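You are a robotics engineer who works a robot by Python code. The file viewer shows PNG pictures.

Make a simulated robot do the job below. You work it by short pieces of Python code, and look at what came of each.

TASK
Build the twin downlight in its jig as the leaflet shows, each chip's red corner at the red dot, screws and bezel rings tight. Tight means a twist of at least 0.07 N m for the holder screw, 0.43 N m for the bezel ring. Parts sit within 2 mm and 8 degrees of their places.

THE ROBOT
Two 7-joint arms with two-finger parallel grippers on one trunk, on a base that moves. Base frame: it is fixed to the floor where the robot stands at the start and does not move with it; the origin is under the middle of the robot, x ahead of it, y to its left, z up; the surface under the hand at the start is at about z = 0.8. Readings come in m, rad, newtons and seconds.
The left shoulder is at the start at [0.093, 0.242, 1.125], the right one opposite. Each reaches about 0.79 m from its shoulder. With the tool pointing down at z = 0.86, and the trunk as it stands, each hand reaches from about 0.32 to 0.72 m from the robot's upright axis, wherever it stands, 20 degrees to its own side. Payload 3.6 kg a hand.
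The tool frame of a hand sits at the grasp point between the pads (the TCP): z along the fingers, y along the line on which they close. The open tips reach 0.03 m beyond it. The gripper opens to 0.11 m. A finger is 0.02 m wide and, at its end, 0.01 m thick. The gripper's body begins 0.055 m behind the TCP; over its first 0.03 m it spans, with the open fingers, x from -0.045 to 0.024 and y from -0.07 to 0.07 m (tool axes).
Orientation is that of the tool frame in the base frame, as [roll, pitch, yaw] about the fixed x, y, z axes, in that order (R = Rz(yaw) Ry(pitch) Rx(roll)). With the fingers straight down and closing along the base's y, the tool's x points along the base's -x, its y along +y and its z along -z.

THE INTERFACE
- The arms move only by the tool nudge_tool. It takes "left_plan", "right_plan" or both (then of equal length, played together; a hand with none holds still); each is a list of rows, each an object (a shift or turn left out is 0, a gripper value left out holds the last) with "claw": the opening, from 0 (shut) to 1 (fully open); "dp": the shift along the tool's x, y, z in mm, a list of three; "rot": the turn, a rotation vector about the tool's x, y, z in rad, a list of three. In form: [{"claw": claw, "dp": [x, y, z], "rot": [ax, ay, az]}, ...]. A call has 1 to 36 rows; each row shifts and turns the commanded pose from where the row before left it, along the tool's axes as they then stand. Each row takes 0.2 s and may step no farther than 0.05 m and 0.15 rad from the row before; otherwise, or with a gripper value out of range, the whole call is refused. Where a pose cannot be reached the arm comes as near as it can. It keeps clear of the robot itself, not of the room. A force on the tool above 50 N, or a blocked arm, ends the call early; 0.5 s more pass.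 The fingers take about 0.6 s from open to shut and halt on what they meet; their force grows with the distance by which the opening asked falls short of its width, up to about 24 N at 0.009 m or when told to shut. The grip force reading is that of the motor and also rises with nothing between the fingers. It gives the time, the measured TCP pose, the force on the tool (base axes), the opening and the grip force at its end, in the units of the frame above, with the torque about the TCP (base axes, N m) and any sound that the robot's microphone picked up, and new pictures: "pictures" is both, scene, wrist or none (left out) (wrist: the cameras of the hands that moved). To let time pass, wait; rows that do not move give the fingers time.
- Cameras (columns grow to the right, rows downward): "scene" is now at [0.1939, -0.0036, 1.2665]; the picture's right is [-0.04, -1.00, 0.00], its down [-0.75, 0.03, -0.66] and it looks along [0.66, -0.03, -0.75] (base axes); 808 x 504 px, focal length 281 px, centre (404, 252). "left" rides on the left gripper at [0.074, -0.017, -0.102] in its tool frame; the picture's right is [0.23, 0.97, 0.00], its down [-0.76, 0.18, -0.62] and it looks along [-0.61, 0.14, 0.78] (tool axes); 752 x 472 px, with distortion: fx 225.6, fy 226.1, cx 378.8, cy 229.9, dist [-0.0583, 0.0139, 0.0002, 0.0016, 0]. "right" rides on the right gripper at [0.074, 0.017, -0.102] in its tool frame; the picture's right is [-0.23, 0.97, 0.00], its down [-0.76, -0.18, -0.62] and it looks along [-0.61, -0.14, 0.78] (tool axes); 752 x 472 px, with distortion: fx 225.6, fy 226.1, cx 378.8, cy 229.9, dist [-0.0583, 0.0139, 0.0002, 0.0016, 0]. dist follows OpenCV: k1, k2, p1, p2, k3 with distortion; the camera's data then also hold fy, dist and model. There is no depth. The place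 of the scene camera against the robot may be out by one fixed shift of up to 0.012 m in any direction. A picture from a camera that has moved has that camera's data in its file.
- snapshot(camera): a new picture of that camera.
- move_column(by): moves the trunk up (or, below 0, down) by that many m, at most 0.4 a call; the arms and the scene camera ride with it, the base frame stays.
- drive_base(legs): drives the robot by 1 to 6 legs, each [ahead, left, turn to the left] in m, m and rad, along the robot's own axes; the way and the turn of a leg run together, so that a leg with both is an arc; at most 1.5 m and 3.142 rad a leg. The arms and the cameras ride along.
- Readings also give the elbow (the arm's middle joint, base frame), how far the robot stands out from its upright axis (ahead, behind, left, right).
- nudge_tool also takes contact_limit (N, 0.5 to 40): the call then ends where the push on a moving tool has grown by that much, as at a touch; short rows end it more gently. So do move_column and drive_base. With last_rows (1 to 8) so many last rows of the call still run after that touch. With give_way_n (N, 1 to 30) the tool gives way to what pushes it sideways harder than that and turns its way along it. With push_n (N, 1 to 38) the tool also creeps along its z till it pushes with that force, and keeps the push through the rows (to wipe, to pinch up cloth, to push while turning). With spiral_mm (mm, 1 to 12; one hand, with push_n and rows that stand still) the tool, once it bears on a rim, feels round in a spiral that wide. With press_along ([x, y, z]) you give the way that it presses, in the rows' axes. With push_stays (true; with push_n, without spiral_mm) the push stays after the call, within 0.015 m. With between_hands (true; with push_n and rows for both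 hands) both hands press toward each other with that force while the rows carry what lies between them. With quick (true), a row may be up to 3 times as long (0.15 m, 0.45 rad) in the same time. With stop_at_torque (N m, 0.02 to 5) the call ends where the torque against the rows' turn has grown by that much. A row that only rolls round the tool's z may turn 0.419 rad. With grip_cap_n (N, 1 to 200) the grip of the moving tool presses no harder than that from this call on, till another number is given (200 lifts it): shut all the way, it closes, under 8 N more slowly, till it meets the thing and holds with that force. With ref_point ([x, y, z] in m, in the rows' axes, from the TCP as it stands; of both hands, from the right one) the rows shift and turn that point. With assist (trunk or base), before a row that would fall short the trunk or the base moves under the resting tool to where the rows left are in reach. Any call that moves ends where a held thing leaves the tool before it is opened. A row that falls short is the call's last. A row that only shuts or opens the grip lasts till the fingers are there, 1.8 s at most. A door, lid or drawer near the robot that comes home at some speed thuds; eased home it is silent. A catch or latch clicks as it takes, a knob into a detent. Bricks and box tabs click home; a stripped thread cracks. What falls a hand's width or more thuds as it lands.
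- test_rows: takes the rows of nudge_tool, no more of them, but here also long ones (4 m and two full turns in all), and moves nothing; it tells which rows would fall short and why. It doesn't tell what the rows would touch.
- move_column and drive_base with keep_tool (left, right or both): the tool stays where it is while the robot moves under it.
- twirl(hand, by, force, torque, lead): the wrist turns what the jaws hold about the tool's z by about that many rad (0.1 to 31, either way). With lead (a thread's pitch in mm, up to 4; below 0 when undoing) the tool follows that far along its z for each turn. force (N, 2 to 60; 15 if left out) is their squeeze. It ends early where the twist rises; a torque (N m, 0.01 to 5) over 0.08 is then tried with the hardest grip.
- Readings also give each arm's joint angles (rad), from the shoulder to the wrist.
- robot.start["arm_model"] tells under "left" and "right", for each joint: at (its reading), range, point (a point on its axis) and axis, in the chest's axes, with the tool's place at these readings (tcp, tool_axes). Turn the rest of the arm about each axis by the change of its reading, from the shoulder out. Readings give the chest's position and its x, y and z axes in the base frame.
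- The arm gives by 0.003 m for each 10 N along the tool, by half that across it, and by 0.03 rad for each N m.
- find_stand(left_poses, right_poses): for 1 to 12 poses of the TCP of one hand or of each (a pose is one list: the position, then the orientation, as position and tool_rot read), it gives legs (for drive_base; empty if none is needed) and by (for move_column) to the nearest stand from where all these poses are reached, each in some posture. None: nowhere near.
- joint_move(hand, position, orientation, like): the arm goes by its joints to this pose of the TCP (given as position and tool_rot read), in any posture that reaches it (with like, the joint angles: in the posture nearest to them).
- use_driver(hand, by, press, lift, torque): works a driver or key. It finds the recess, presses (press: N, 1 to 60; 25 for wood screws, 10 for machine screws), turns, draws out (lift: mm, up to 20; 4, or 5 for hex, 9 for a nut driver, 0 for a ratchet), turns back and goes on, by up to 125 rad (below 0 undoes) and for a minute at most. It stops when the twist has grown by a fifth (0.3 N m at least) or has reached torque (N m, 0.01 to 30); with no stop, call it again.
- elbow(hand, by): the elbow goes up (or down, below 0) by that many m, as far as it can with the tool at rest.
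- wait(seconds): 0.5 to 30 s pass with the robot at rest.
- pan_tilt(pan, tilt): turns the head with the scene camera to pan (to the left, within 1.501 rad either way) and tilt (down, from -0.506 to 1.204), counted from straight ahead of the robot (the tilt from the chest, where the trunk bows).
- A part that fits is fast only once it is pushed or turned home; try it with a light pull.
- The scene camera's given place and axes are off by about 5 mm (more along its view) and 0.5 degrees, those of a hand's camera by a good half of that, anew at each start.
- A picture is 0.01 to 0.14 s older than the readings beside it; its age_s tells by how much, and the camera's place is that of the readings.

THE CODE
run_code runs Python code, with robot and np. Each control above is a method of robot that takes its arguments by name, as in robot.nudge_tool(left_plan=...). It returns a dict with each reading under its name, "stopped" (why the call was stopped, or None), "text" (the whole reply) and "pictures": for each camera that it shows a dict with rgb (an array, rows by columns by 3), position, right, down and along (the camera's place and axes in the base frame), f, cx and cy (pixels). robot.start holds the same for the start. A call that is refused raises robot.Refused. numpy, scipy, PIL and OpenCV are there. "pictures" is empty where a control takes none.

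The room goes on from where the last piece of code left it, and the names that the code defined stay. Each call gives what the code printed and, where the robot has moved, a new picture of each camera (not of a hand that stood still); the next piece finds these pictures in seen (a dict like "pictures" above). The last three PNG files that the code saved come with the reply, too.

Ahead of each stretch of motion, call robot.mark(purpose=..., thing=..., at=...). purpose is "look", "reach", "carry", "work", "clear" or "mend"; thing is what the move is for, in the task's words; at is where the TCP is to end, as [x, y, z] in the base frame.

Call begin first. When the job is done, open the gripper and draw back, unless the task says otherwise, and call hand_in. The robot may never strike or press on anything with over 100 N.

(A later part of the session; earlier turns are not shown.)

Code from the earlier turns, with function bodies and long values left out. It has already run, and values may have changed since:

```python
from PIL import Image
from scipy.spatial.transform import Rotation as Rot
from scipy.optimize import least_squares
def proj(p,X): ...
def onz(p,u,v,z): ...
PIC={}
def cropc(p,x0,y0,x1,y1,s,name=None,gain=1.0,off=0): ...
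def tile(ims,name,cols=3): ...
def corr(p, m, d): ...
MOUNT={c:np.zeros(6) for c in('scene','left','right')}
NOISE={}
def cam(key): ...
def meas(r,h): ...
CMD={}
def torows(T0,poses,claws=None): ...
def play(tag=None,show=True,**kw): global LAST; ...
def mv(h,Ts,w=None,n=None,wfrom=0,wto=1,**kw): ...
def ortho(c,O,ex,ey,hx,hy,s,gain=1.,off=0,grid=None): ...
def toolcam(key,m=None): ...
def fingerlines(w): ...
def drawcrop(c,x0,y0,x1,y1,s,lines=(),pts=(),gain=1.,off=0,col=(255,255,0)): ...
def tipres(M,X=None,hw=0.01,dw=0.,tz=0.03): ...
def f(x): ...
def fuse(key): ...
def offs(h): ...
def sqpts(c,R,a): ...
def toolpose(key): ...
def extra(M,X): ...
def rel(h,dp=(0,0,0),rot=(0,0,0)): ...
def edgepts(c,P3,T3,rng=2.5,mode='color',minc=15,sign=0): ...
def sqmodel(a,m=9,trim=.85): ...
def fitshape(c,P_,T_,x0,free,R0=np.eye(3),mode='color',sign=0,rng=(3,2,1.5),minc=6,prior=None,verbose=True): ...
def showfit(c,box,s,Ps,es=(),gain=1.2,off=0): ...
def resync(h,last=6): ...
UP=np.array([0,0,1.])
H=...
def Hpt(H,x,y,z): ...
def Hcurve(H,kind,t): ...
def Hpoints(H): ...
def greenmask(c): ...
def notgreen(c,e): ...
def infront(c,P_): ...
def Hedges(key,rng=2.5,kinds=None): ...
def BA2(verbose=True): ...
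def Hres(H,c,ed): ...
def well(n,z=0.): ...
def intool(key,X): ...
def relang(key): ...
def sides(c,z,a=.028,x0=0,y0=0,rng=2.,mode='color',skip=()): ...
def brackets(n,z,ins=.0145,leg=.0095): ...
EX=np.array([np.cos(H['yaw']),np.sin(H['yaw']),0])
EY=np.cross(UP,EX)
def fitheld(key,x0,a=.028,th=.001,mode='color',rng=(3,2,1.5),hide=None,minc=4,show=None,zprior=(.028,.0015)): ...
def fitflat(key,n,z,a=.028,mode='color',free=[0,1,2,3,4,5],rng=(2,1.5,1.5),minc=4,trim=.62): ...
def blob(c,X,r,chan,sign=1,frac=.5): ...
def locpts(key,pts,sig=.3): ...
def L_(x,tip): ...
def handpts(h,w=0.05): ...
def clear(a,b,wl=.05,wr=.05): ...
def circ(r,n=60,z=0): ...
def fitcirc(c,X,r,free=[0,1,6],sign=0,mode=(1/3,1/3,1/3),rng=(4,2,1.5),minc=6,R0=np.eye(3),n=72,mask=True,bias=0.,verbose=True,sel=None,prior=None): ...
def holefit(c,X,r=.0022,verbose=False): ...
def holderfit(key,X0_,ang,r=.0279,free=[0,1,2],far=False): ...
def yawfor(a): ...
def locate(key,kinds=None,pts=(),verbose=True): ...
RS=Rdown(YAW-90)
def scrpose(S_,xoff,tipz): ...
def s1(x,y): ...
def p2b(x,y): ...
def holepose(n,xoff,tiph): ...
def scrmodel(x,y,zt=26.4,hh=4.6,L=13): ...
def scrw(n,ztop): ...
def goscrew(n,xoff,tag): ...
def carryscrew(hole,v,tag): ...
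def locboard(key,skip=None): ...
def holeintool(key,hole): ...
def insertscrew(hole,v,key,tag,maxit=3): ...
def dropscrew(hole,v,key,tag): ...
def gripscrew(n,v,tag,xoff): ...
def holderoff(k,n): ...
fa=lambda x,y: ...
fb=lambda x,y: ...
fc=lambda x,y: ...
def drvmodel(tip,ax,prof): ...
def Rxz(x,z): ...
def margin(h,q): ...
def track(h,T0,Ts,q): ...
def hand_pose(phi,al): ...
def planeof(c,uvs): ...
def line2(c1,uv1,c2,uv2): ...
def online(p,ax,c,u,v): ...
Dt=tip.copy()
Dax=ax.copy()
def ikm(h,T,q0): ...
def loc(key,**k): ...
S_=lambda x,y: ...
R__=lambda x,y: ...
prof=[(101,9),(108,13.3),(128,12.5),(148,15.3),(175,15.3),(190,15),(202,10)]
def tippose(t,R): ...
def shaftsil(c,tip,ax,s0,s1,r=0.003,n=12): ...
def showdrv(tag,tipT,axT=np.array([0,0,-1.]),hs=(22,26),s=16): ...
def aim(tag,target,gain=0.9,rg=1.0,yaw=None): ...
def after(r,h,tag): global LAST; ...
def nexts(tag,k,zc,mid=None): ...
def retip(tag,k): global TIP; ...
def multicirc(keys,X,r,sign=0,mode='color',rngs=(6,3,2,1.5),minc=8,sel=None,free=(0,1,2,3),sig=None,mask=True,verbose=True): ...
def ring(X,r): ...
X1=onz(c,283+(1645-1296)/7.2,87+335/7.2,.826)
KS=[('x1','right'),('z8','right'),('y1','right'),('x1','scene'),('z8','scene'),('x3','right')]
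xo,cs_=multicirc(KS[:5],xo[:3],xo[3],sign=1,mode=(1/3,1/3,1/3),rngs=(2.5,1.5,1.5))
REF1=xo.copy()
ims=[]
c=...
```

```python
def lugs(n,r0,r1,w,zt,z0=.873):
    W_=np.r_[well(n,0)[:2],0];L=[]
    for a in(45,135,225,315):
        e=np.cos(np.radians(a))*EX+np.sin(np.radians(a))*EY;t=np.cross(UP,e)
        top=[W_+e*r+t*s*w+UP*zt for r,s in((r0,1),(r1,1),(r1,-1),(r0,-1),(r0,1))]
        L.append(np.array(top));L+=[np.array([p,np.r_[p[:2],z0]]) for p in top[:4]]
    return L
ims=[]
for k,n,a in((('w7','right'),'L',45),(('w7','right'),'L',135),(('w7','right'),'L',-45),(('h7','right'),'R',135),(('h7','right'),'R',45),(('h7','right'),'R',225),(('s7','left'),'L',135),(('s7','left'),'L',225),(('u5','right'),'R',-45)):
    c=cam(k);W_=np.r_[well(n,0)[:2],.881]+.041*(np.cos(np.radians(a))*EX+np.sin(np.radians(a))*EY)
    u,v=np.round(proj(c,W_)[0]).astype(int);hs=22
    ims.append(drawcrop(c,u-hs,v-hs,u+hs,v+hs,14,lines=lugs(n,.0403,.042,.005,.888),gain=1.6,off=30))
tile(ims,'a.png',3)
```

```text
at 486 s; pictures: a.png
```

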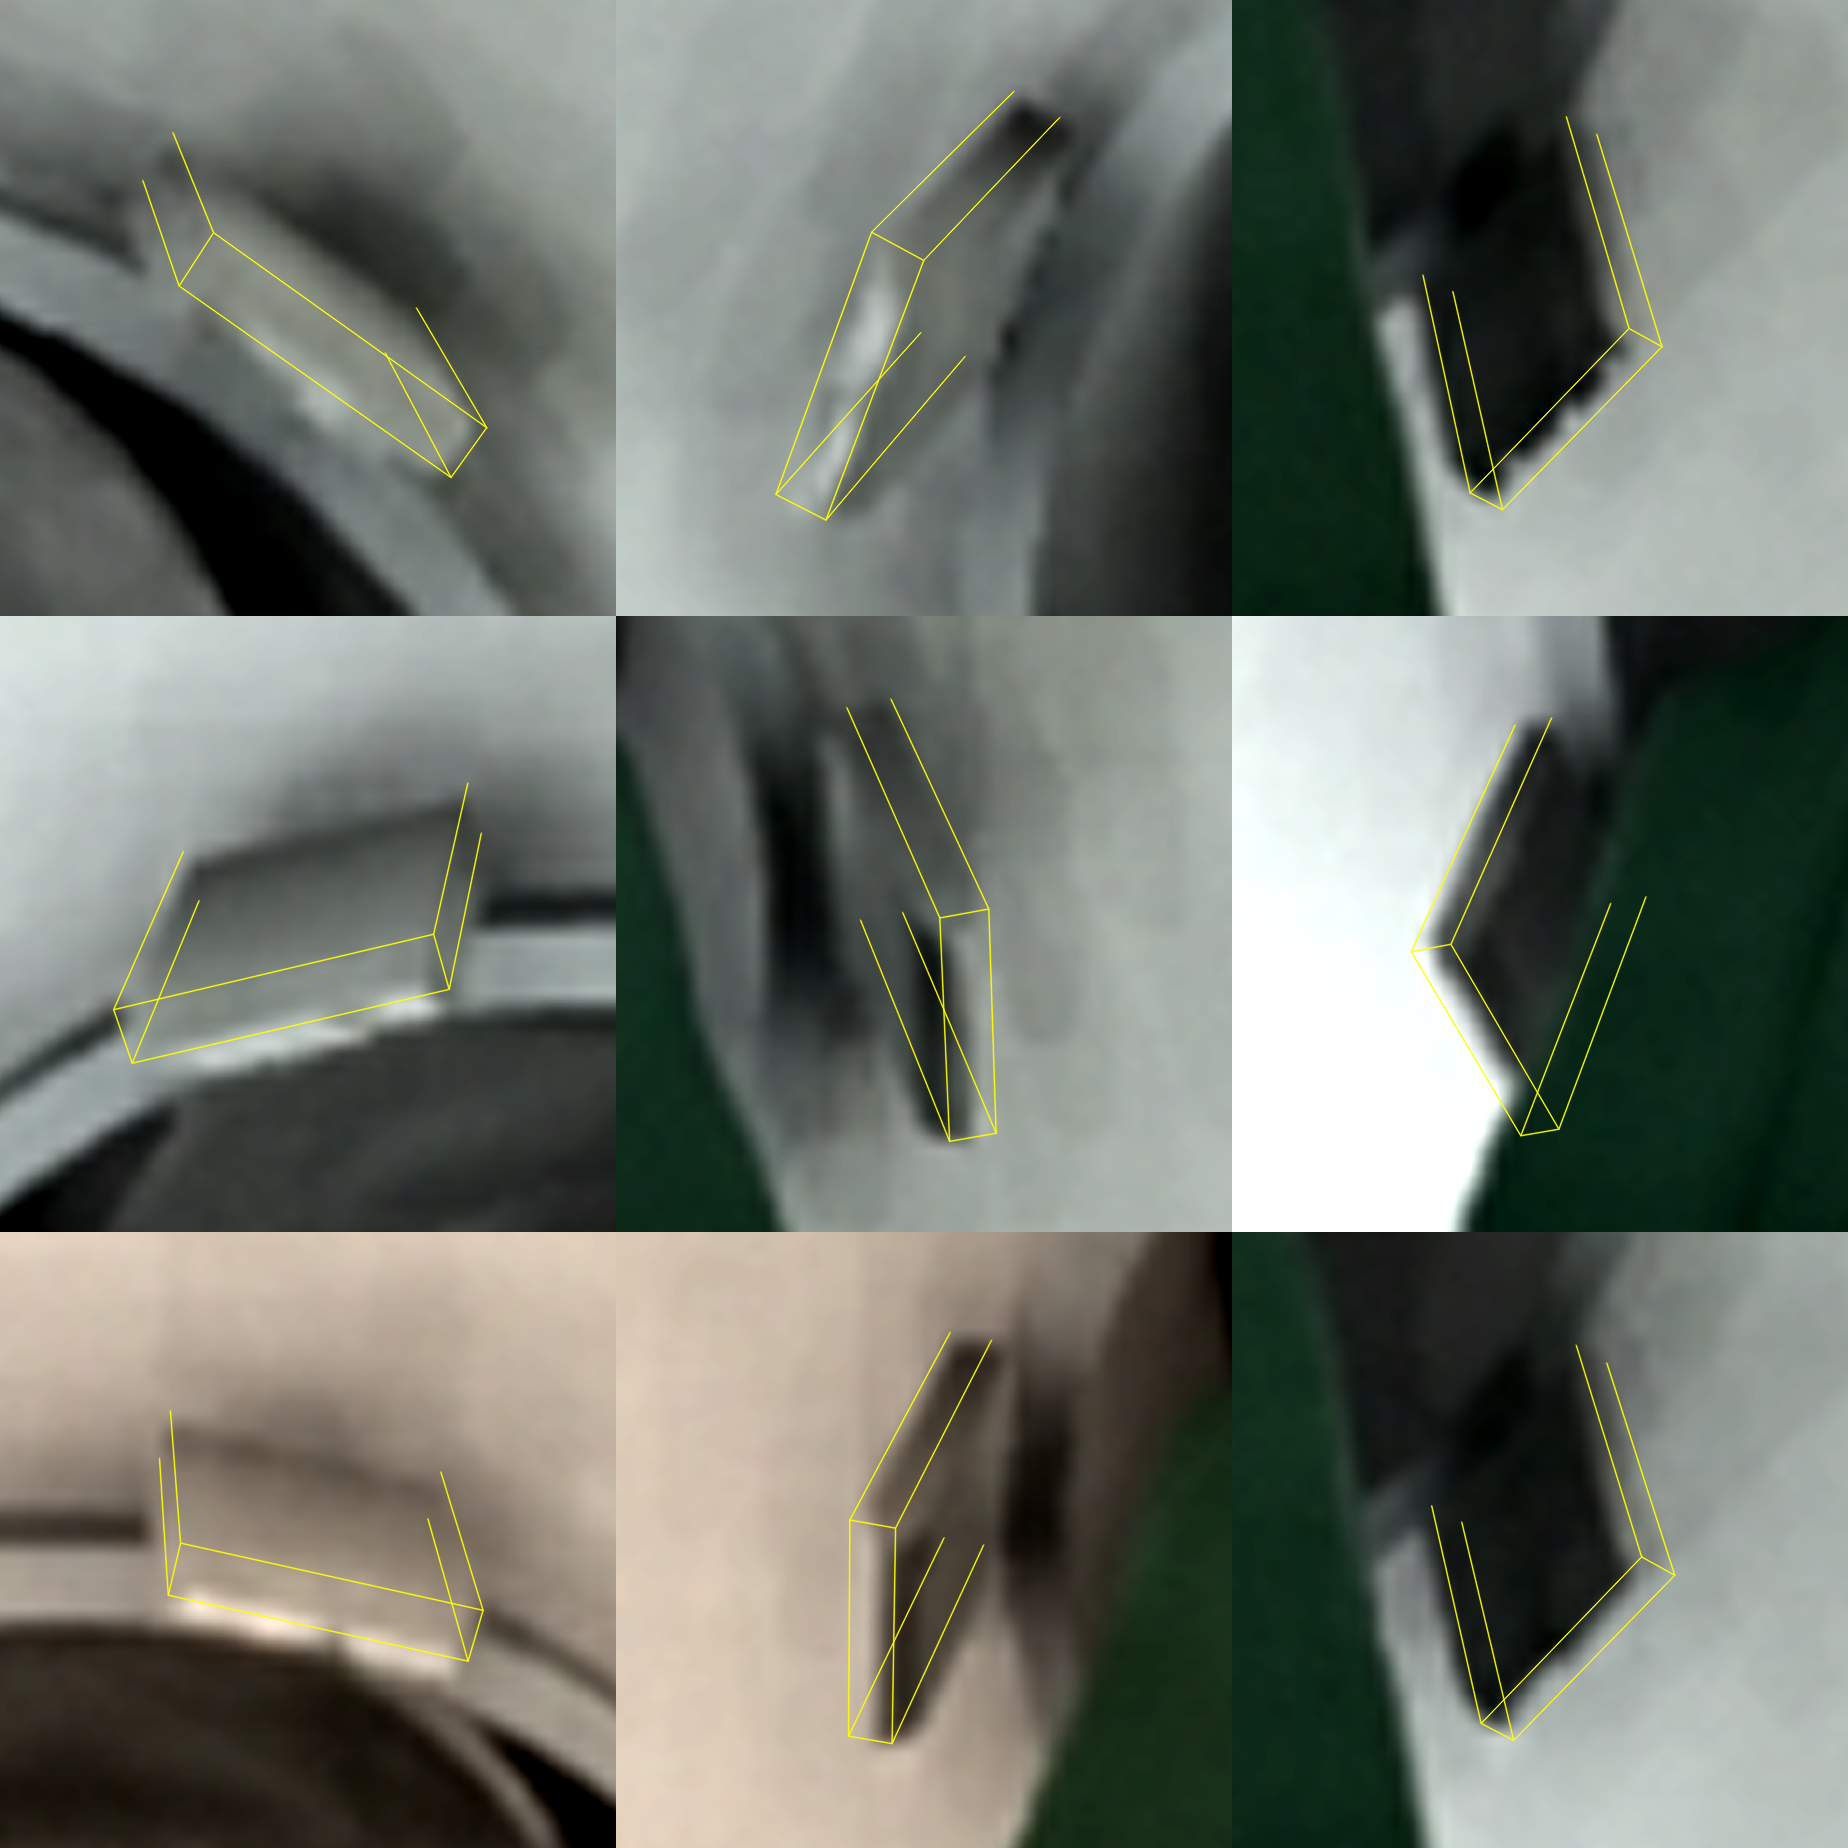

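```python
p0,R0=CMD['right']
G1=np.r_[REF1[:2],0.8265-0.0045+0.03]
robot.mark(purpose='clear',thing='screwdriver',at=[float(x) for x in p0+[0,0,.045]])
r=play(None,right=([(p0,R0)],[0.042]),show=False)
robot.mark(purpose='reach',thing='reflector 1',at=[float(x) for x in G1])
Ts=[(p0+[-.001,0,.025],R0),(p0+[-.008,-.004,.048],R0),(np.r_[(p0[:2]+G1[:2])/2,.892],RS),(G1+[0.002,0,.03],RS),(G1+[0,0,.016],RS)]
poses,cl=mv('right',Ts,w=0.094,n=7,wfrom=.28,wto=.75);print(np.round([np.r_[p,c or 0] for (p,R),c in zip(poses,cl)],3))
r=play('r1',right=(poses,cl),grip_cap_n=9)
loc(('r1','scene'))
def disc_in_tool(key,X0,r,sign=1,**kw):
    fuse(key);x,W_,e=fitcirc(cam(key),X0,r,free=[0,1,2],sign=sign,**kw);t=intool(key,x[:3]);print('in tool',np.round(t,2));return x,W_,e,t
x,W_,e,t=disc_in_tool(('r1','right'),REF1[:3],.0395)
c=cam(('r1','right'));u,v=np.round(proj(c,x[:3])[0]).astype(int)
Image.fromarray(drawcrop(c,u-130,v-90,u+130,v+110,5,lines=[ring(x[:3],.0395)],gain=1.2)).save('a.png')
Image.fromarray(drawcrop(cam(('r1','scene')),490,195,600,250,10,lines=drvmodel(Dt,Dax,prof),gain=1.2)).save('b.png')
```

```text
[[ 0.827 -0.273  0.85   0.   ]
 [ 0.823 -0.275  0.874  0.   ]
 [ 0.81  -0.282  0.887  0.058]
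 [ 0.789 -0.295  0.892  0.074]
 [ 0.765 -0.309  0.889  0.   ]
 [ 0.75  -0.317  0.881  0.094]
 [ 0.748 -0.317  0.868  0.   ]]
t 488.1 stopped: None
right pos [ 0.7501 -0.3175  0.8678] err mm [ 1.7 -0.2 -0.2] rot err [-0.0034  0.002  -0.0023] F [-0.3, -0.3, -1.0] T [0.01, 0.01, 0.0] w 0.094 g 0.1 q [1.78, 0.901, -1.815, 1.288, -1.976, 1.604, -1.66]
  > right joints allow a turn about the tool's z of: [5.061, -1.396]
locate ('r1', 'scene') [ 0.49  0.01 -0.13 -0.22  1.63 -1.45] {'rimL': 66, 'rimR': 68, 'pN': 25, 'pF': 25, 'pL': 12, 'pR': 12} med px 0.1
circle mm [ 747.32 -318.11  826.94] r 39.5 tilt [0. 0.] n 62 med px 0.14
in tool [-0.12 -2.48 41.19]
at 488 s; pictures: scene, right, a.png, b.png
```

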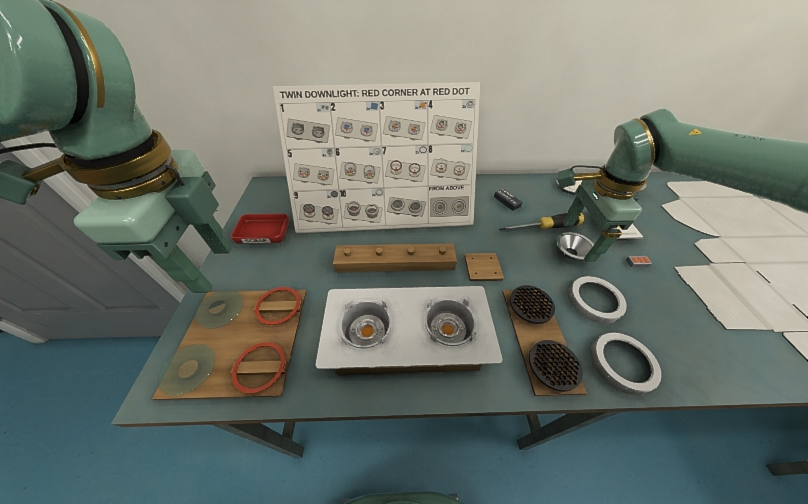

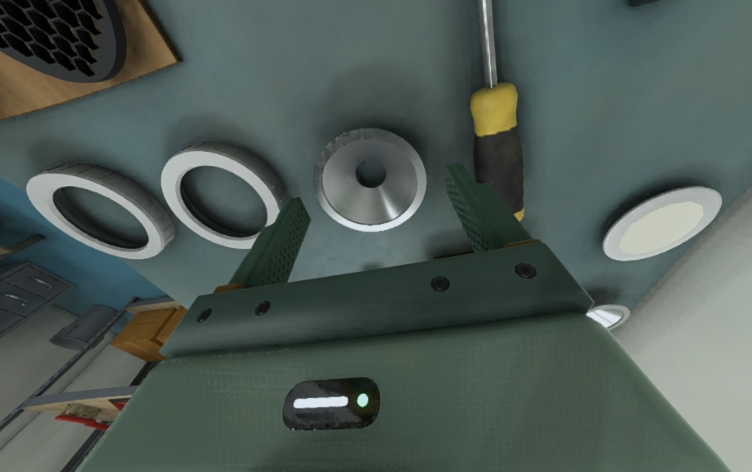

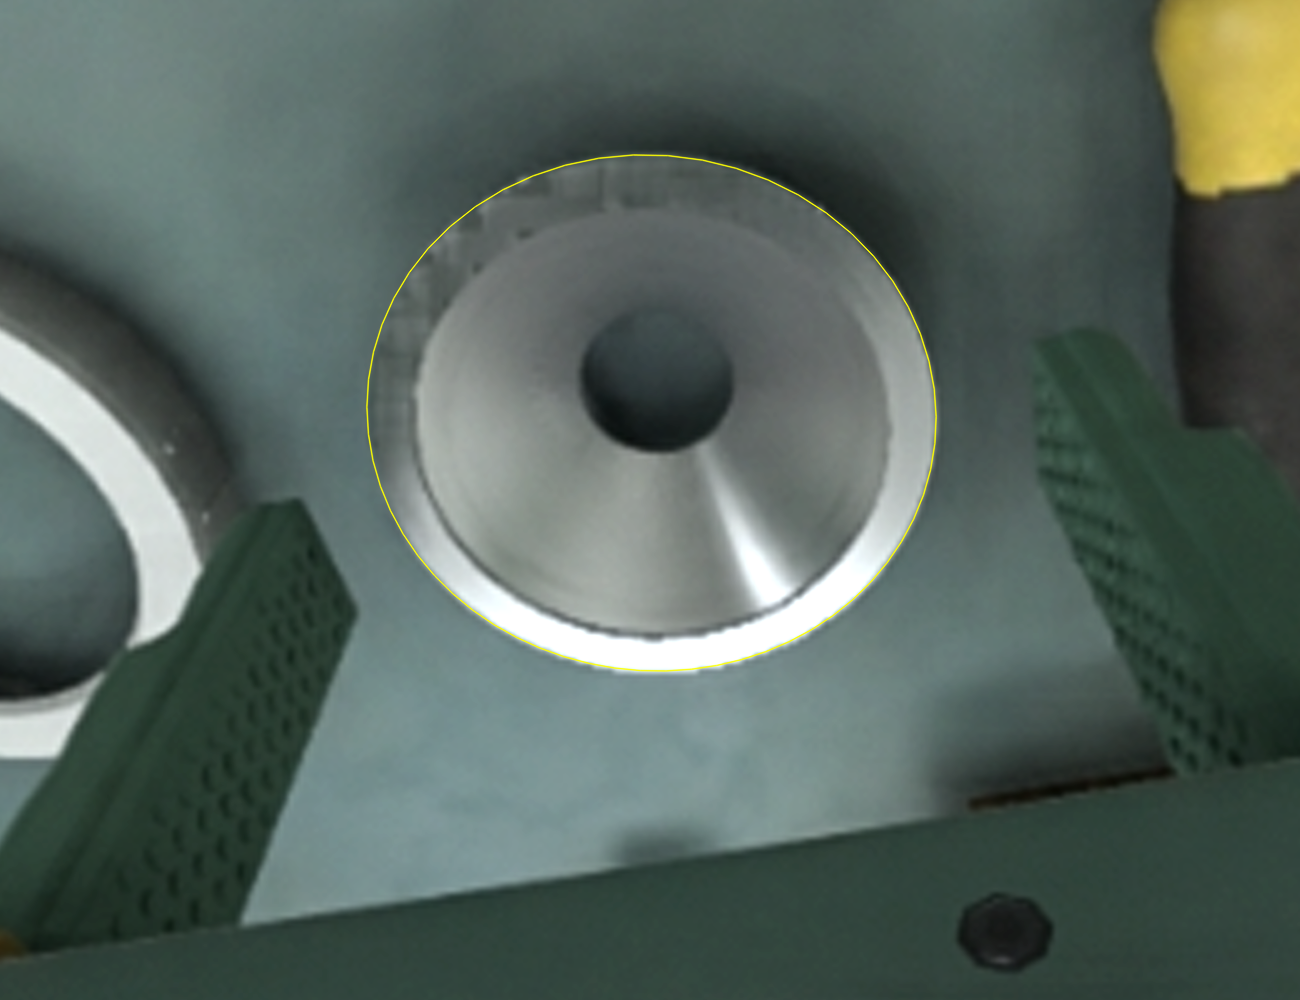

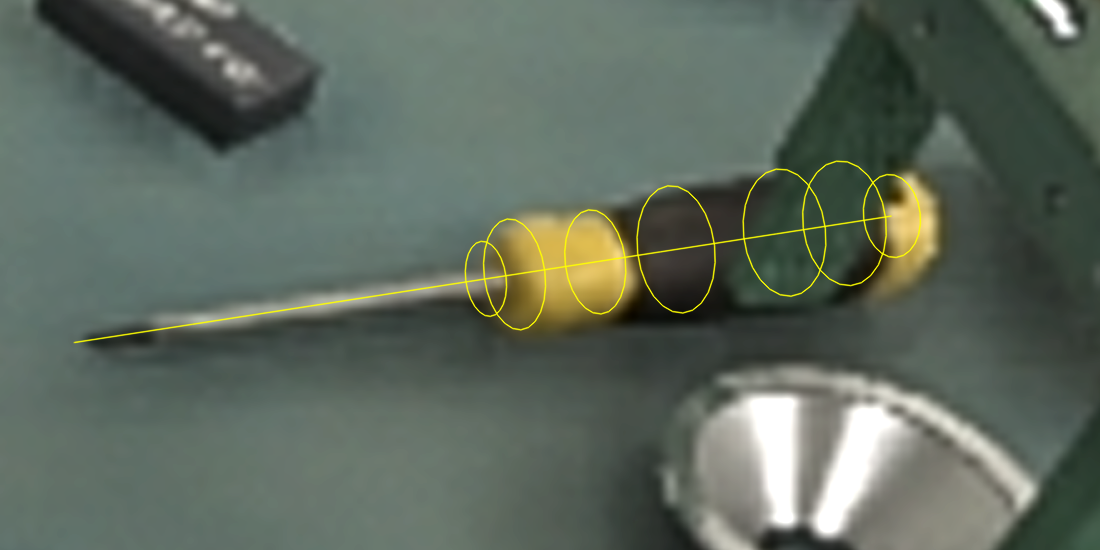

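```python
T=rel('right',(t[0]*.8,t[1]*.9,t[2]-25.5))
r=play('r2',right=mv('right',[T],n=3,w=0.088,wfrom=.3))
x,W_,e,t=disc_in_tool(('r2','right'),x[:3],.0395)
c=cam(('r2','right'));u,v=np.round(proj(c,x[:3])[0]).astype(int)
Image.fromarray(drawcrop(c,u-130,v-90,u+130,v+110,5,lines=[ring(x[:3],.0395)],gain=1.2)).save('a.png')
```

```text
t 489.4 stopped: None
right pos [ 0.7452 -0.3177  0.8536] err mm [-1.   0.1  1.3] rot err [-0.0038  0.0039 -0.0023] F [0.1, 0.0, -0.3] T [0.02, 0.0, -0.05] w 0.0875 g 0.0 q [1.747, 0.902, -1.812, 1.292, -1.976, 1.571, -1.641]
  > right joints allow a turn about the tool's z of: [5.061, -1.396]
circle mm [ 746.83 -317.54  827.1 ] r 39.5 tilt [0. 0.] n 61 med px 0.14
in tool [-0.23  1.08 26.39]
at 489 s; pictures: scene, right, a.png
```

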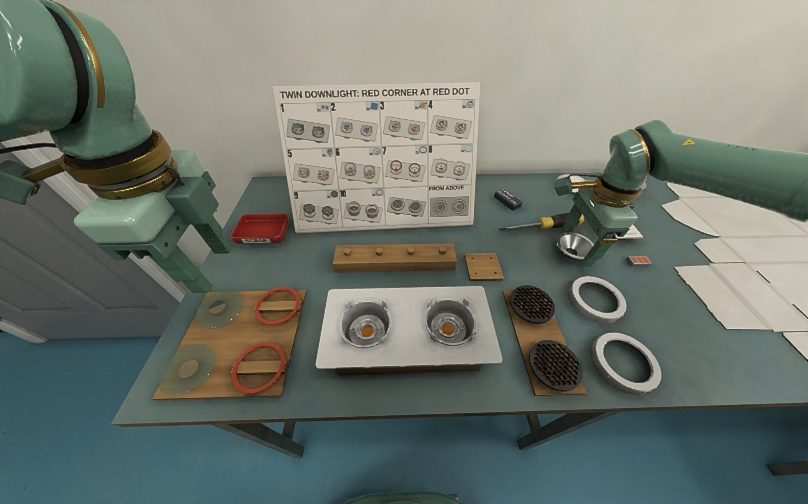

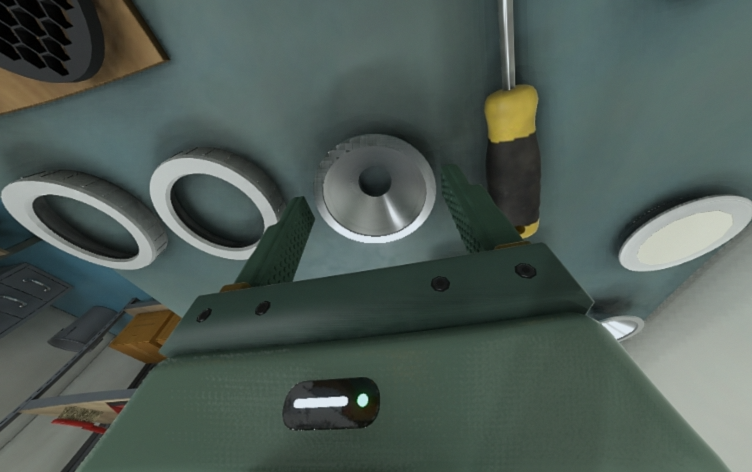

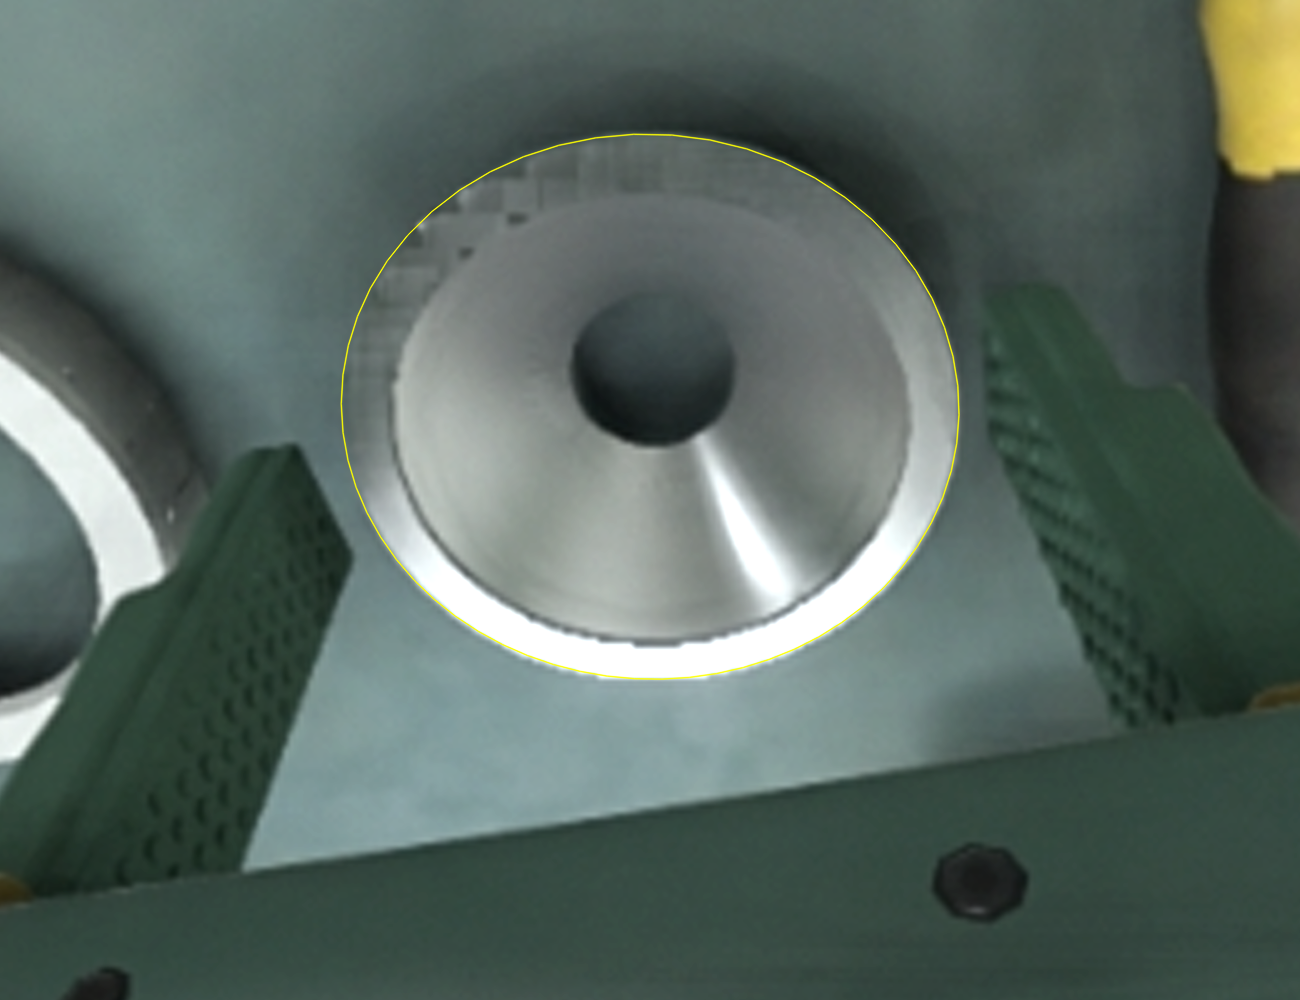

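```python
T=rel('right',(0,0.9,1.0))
r=play('r3',right=([T,T],[None,0.0]),grip_cap_n=9)
def disc_tool(key,t0,r,sign=-1,free=[0,1,2,3,4],**kw):
    """circle fitted in the tool frame"""
    c=toolcam(key);x,W_,e=fitcirc(c,np.array(t0)*1e-3,r,free=free,sign=sign,**kw);return x,W_,e,c
x,W_,e,c=disc_tool(('r3','right'),(0,0,25.5),.0395)
xt_,W2,e,c=disc_tool(('r3','right'),x[:3]*1e3+[0,0,20.4],.0119,sign=1,free=[0,1,2],mask=False)
Image.fromarray(drawcrop(c,245,95,505,295,5,lines=[np.r_[W_,W_[:1]],W2],gain=1.2)).save('a.png')
```

```text
t 491.1 stopped: None
right pos [ 0.7469 -0.3177  0.8527] err mm [-0.2 -0.   1.4] rot err [-0.0031  0.     -0.0023] F [-0.3, -0.3, 1.6] T [-0.03, 0.02, 0.01] w 0.0776 g 7.9 q [1.745, 0.904, -1.812, 1.292, -1.977, 1.566, -1.641]
  > right joints allow a turn about the tool's z of: [5.061, -1.396]
circle mm [-0.76 -0.25 25.89] r 39.5 tilt [-0.38 -0.74] n 50 med px 0.07
circle mm [-0.14  0.12 46.35] r 11.9 tilt [0. 0.] n 57 med px 0.06
at 491 s; pictures: scene, right, a.png
```

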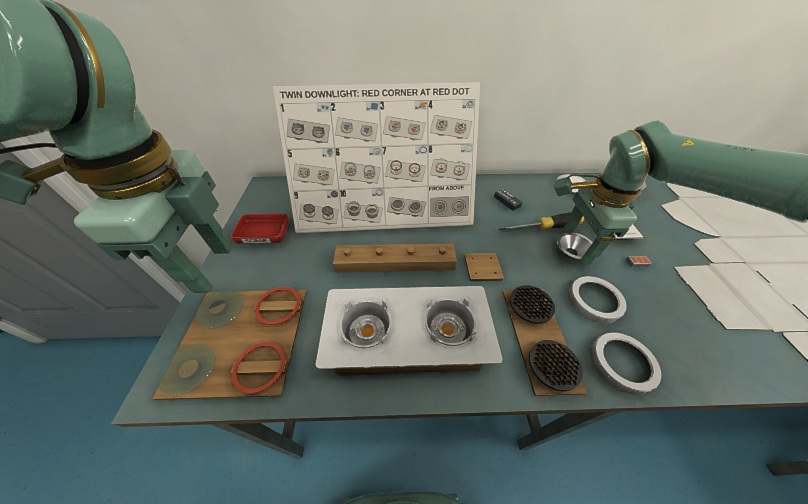

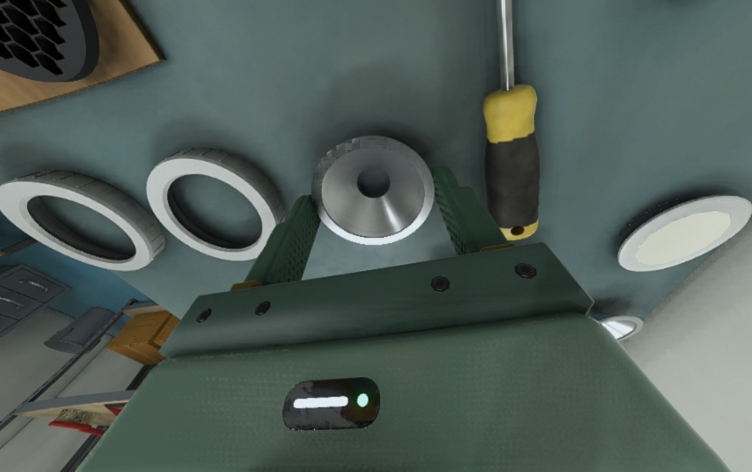

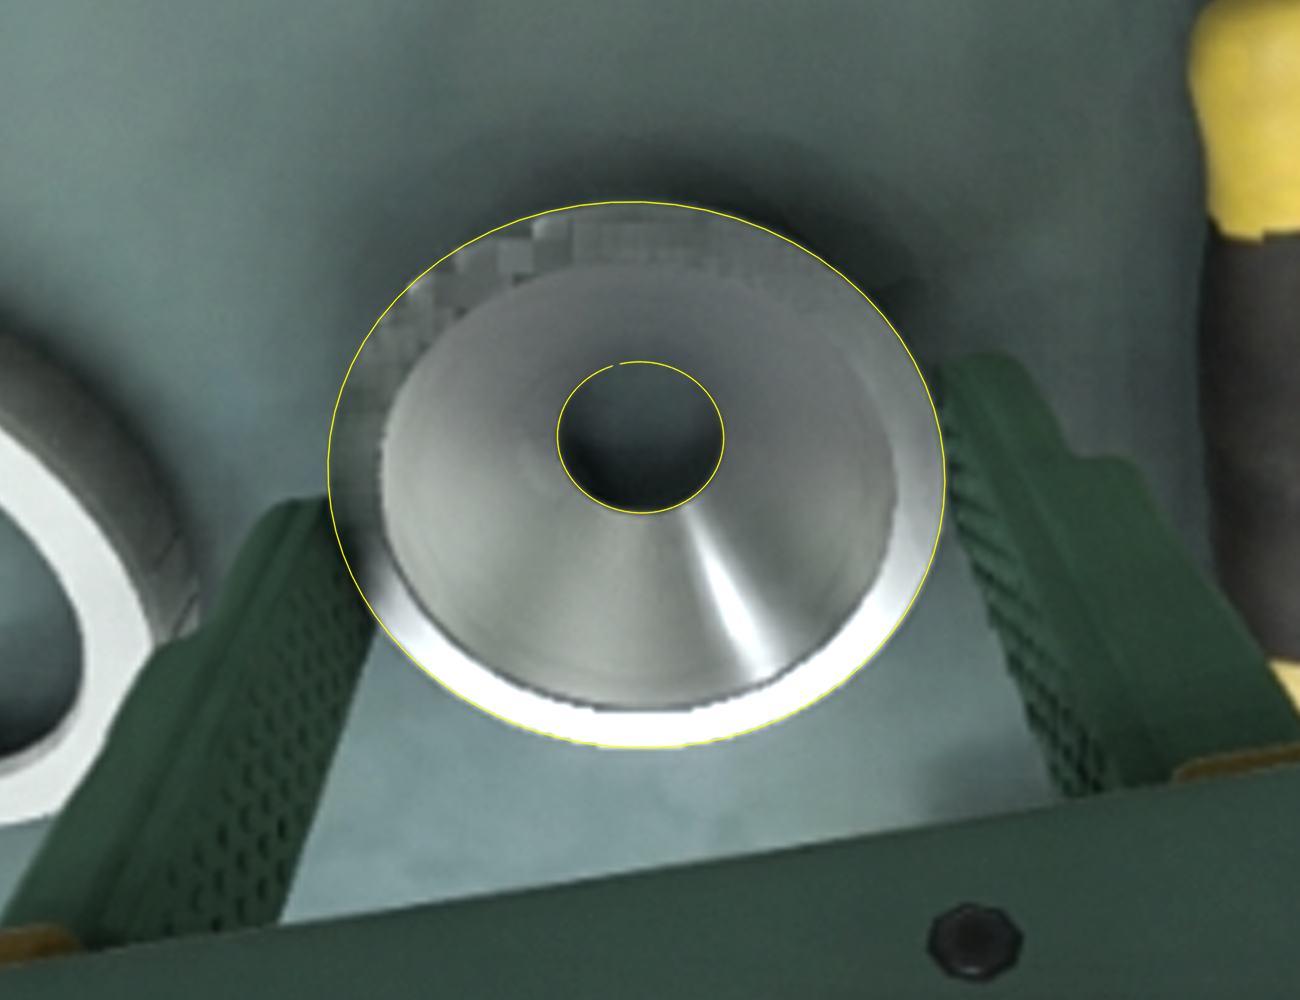

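```python
DT=np.array([-0.5,-0.1,25.6])*1e-3   # rim top centre in the tool frame
def wellc(n,z): return np.r_[well(n,0)[:2],z]
def over(n,ztop,R=None,dt=None): R=RS if R is None else R;return (wellc(n,ztop)-R@(DT if dt is None else dt),R)
p0,R0=CMD['right']
Tf=over('L',0.8935)
Ts=[(p0+[0,0,.03],R0),(np.array([.70,-.255,.93]),RS),(np.array([.58,-.08,.965]),RS),(Tf[0]+[.012,-.018,.04],RS),(Tf[0]+[0,0,.018],RS),Tf]
pr,_=mv('right',Ts,step=.045);print(np.round([p for p,R in pr],3));print(clear(None,pr,.05,.078))
print(robot.test_rows(right_plan=torows(CMD['right'],pr))['text'])
```

```text
[[ 0.747 -0.318  0.878]
 [ 0.737 -0.304  0.904]
 [ 0.712 -0.271  0.924]
 [ 0.69  -0.24   0.935]
 [ 0.669 -0.21   0.945]
 [ 0.647 -0.178  0.953]
 [ 0.625 -0.146  0.959]
 [ 0.603 -0.113  0.963]
 [ 0.581 -0.081  0.965]
 [ 0.557 -0.049  0.965]
 [ 0.533 -0.015  0.964]
 [ 0.509  0.017  0.962]
 [ 0.488  0.046  0.96 ]
 [ 0.472  0.07   0.938]
 [ 0.472  0.07   0.919]]
[476 457 416 380 344 308 271 235 199 163 125  90  57  31  36]
every row is in reach
at 491 s; pictures: scene
```

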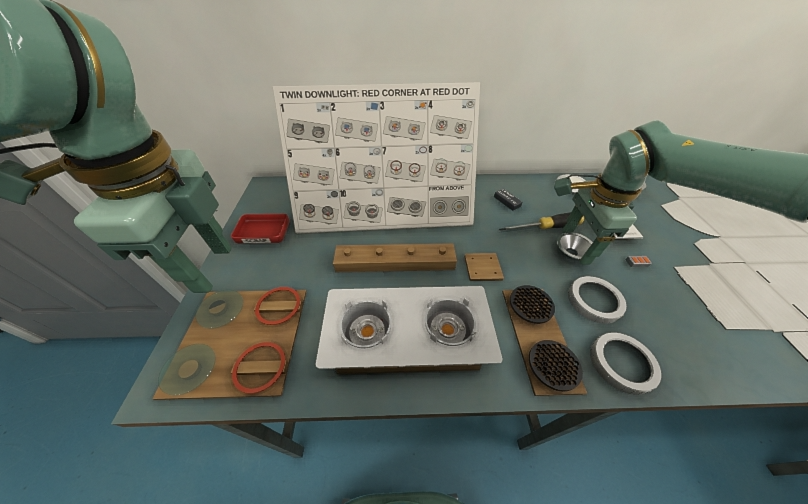

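```python
Tf=over('R',0.8935)
Ts=[(p0+[0,0,.03],R0),(np.array([.70,-.27,.925]),RS),(np.array([.59,-.155,.96]),RS),(Tf[0]+[.016,-.017,.038],RS),(Tf[0]+[0.001,-0.001,.018],RS),Tf]
pr,_=mv('right',Ts,step=.04);print(np.round([p for p,R in pr],3))
robot.mark(purpose='carry',thing='reflector 1',at=[float(x) for x in Tf[0]-[0,0,.015]])
r=play('r4',right=(pr,None))
loc(('r4','scene'))
def report(key,n,r_=.0395,kinds=None,dt=None,sign=-1,fit=True,show=True,**kw):
    global DT
    h=key[1];kinds=kinds or ['rim'+('L' if n=='R' else 'R'),'pN','pF','pL','pR']
    p,R=locate(key,kinds=kinds);tilt=np.zeros(3);W_=None
    if fit:
        x,W_,e,c=disc_tool(key,DT*1e3,r_,sign=sign,**kw);DT=x[:3];tilt=x[3:6]
    X=p+R@DT;nz=R@Rot.from_rotvec(tilt).as_matrix()[:,2];d=X-wellc(n,0)
    print('disc top z',round(X[2]*1e3,2),'off EX,EY',round(d@EX*1e3,2),round(d@EY*1e3,2),'normal EX,EY deg',np.round(np.degrees([-nz@EX,-nz@EY]),2),'tool tilt',np.round(np.degrees([-R[:,2]@EX,-R[:,2]@EY]),2))
    if show:
        c=cam(key);u,v=np.round(proj(c,X)[0]).astype(int)
        L=lugs(n,.0398,.0415,.005,.8885)+[p+(ring([0,0,0],r_)@Rot.from_rotvec(tilt).as_matrix().T+DT)@R.T]
        tile([drawcrop(c,u-95,v-85,u+95,v+85,5.2,lines=L,gain=1.2),cropc(c,u-95,v-85,u+95,v+85,5.2,gain=1.2)],'a.png',2)
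    return X,d*[1,1,0]
X,d=report(('r4','right'),'R')
```

```text
[[ 0.747 -0.318  0.878]
 [ 0.734 -0.304  0.904]
 [ 0.705 -0.275  0.923]
 [ 0.68  -0.249  0.935]
 [ 0.654 -0.222  0.946]
 [ 0.627 -0.194  0.955]
 [ 0.6   -0.165  0.96 ]
 [ 0.573 -0.137  0.96 ]
 [ 0.545 -0.107  0.959]
 [ 0.519 -0.08   0.958]
 [ 0.498 -0.057  0.938]
 [ 0.497 -0.056  0.919]]
t 494.6 stopped: None
right pos [ 0.4992 -0.0546  0.9207] err mm [2.4 1.5 1.6] rot err [ 0.0036  0.0023 -0.0083] F [0.0, 0.2, -1.2] T [0.0, -0.01, 0.01] w 0.0776 g 7.0 q [1.801, 0.529, -1.66, 2.157, -2.154, 1.799, -0.487]
  > right joints allow a turn about the tool's z of: [4.014, -2.618]
locate ('r4', 'scene') [ 0.06  0.15 -0.38 -0.27  0.88 -1.55] {'rimL': 65, 'rimR': 19, 'pN': 25, 'pF': 18, 'pL': 12, 'pR': 8} med px 0.11
locate ('r4', 'right') [-0.95  0.32 -0.49 -1.07 -1.2  -1.71] {'rimL': 13, 'pN': 10, 'pF': 10, 'pR': 11} med px 0.09
circle mm [-0.58 -0.06 26.14] r 39.5 tilt [-0.17 -1.08] n 37 med px 0.06
disc top z 893.93 off EX,EY 2.55 1.2 normal EX,EY deg [-0.14  0.94] tool tilt [ 0.02 -0.13]
at 495 s; pictures: scene, right, a.png
```

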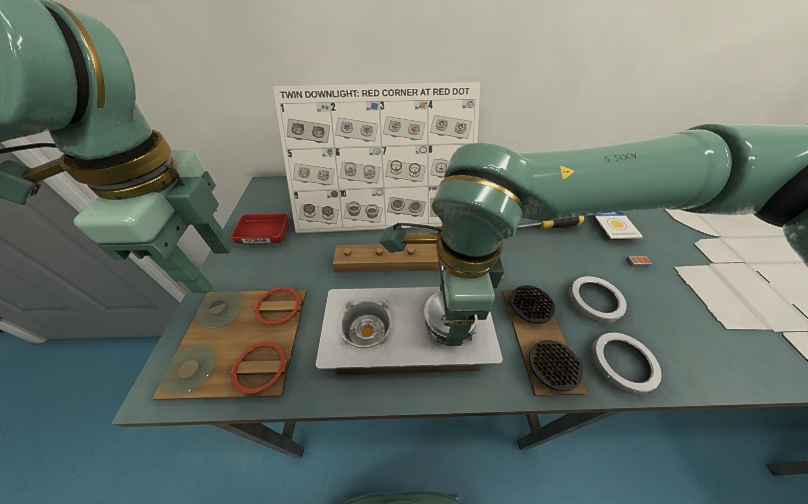

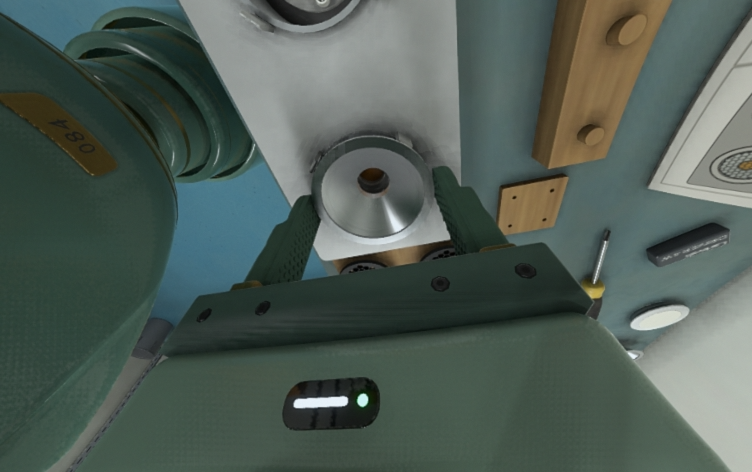

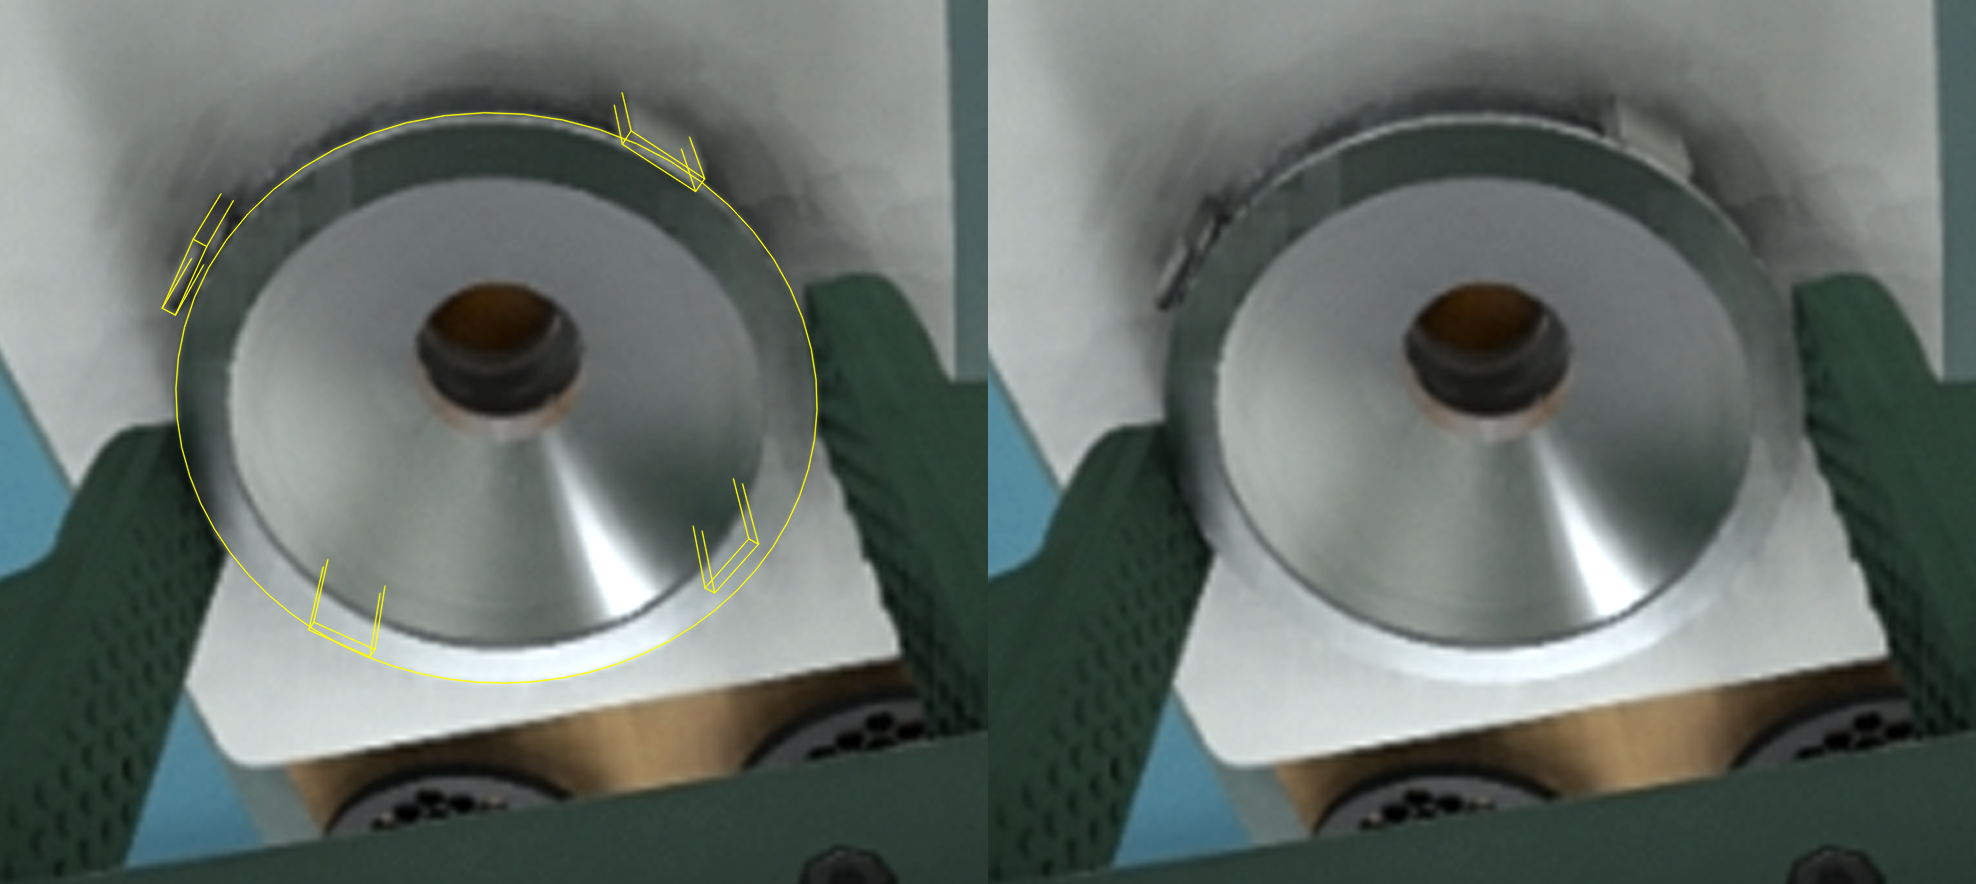

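```python
def trim(h,tag,d,dz=0.,gain=.8,n=1,**kw):
    p0,R0=CMD[h];return play(tag,**{h:mv(h,[(p0-d*gain+[0,0,dz],R0)],n=n)},**kw)
r=trim('right','r5',d,-0.002)
X,d=report(('r5','right'),'R')
loc(('r5','scene'));c=cam(('r5','scene'));u,v=np.round(proj(c,X)[0]).astype(int)
Image.fromarray(drawcrop(c,u-40,v-35,u+30,v+35,12,lines=[ring(X,.0393)]+lugs('R',.0398,.0415,.005,.8885),gain=1.1)).save('b.png')
```

```text
t 495.1 stopped: None
right pos [ 0.4982 -0.0567  0.9175] err mm [3.2 0.7 0.4] rot err [ 0.004   0.0002 -0.0083] F [0.1, 0.1, 0.0] T [-0.03, -0.03, 0.01] w 0.0776 g 7.5 q [1.798, 0.532, -1.663, 2.164, -2.159, 1.798, -0.482]
  > right joints allow a turn about the tool's z of: [4.014, -2.618]
locate ('r5', 'right') [-0.41  0.81  0.72 -1.89 -0.19  0.02] {'rimL': 13, 'pN': 11, 'pF': 9, 'pR': 11} med px 0.05
circle mm [-0.91 -0.24 27.13] r 39.5 tilt [-0.34 -2.02] n 39 med px 0.1
disc top z 892.34 off EX,EY 1.69 -0.08 normal EX,EY deg [-0.35  1.91] tool tilt [-0.03 -0.11]
locate ('r5', 'scene') [ 0.16  0.03 -0.23 -0.35  0.89 -1.17] {'rimL': 63, 'rimR': 17, 'pN': 25, 'pF': 18, 'pL': 12, 'pR': 7} med px 0.11
at 495 s; pictures: scene, a.png, b.png
```

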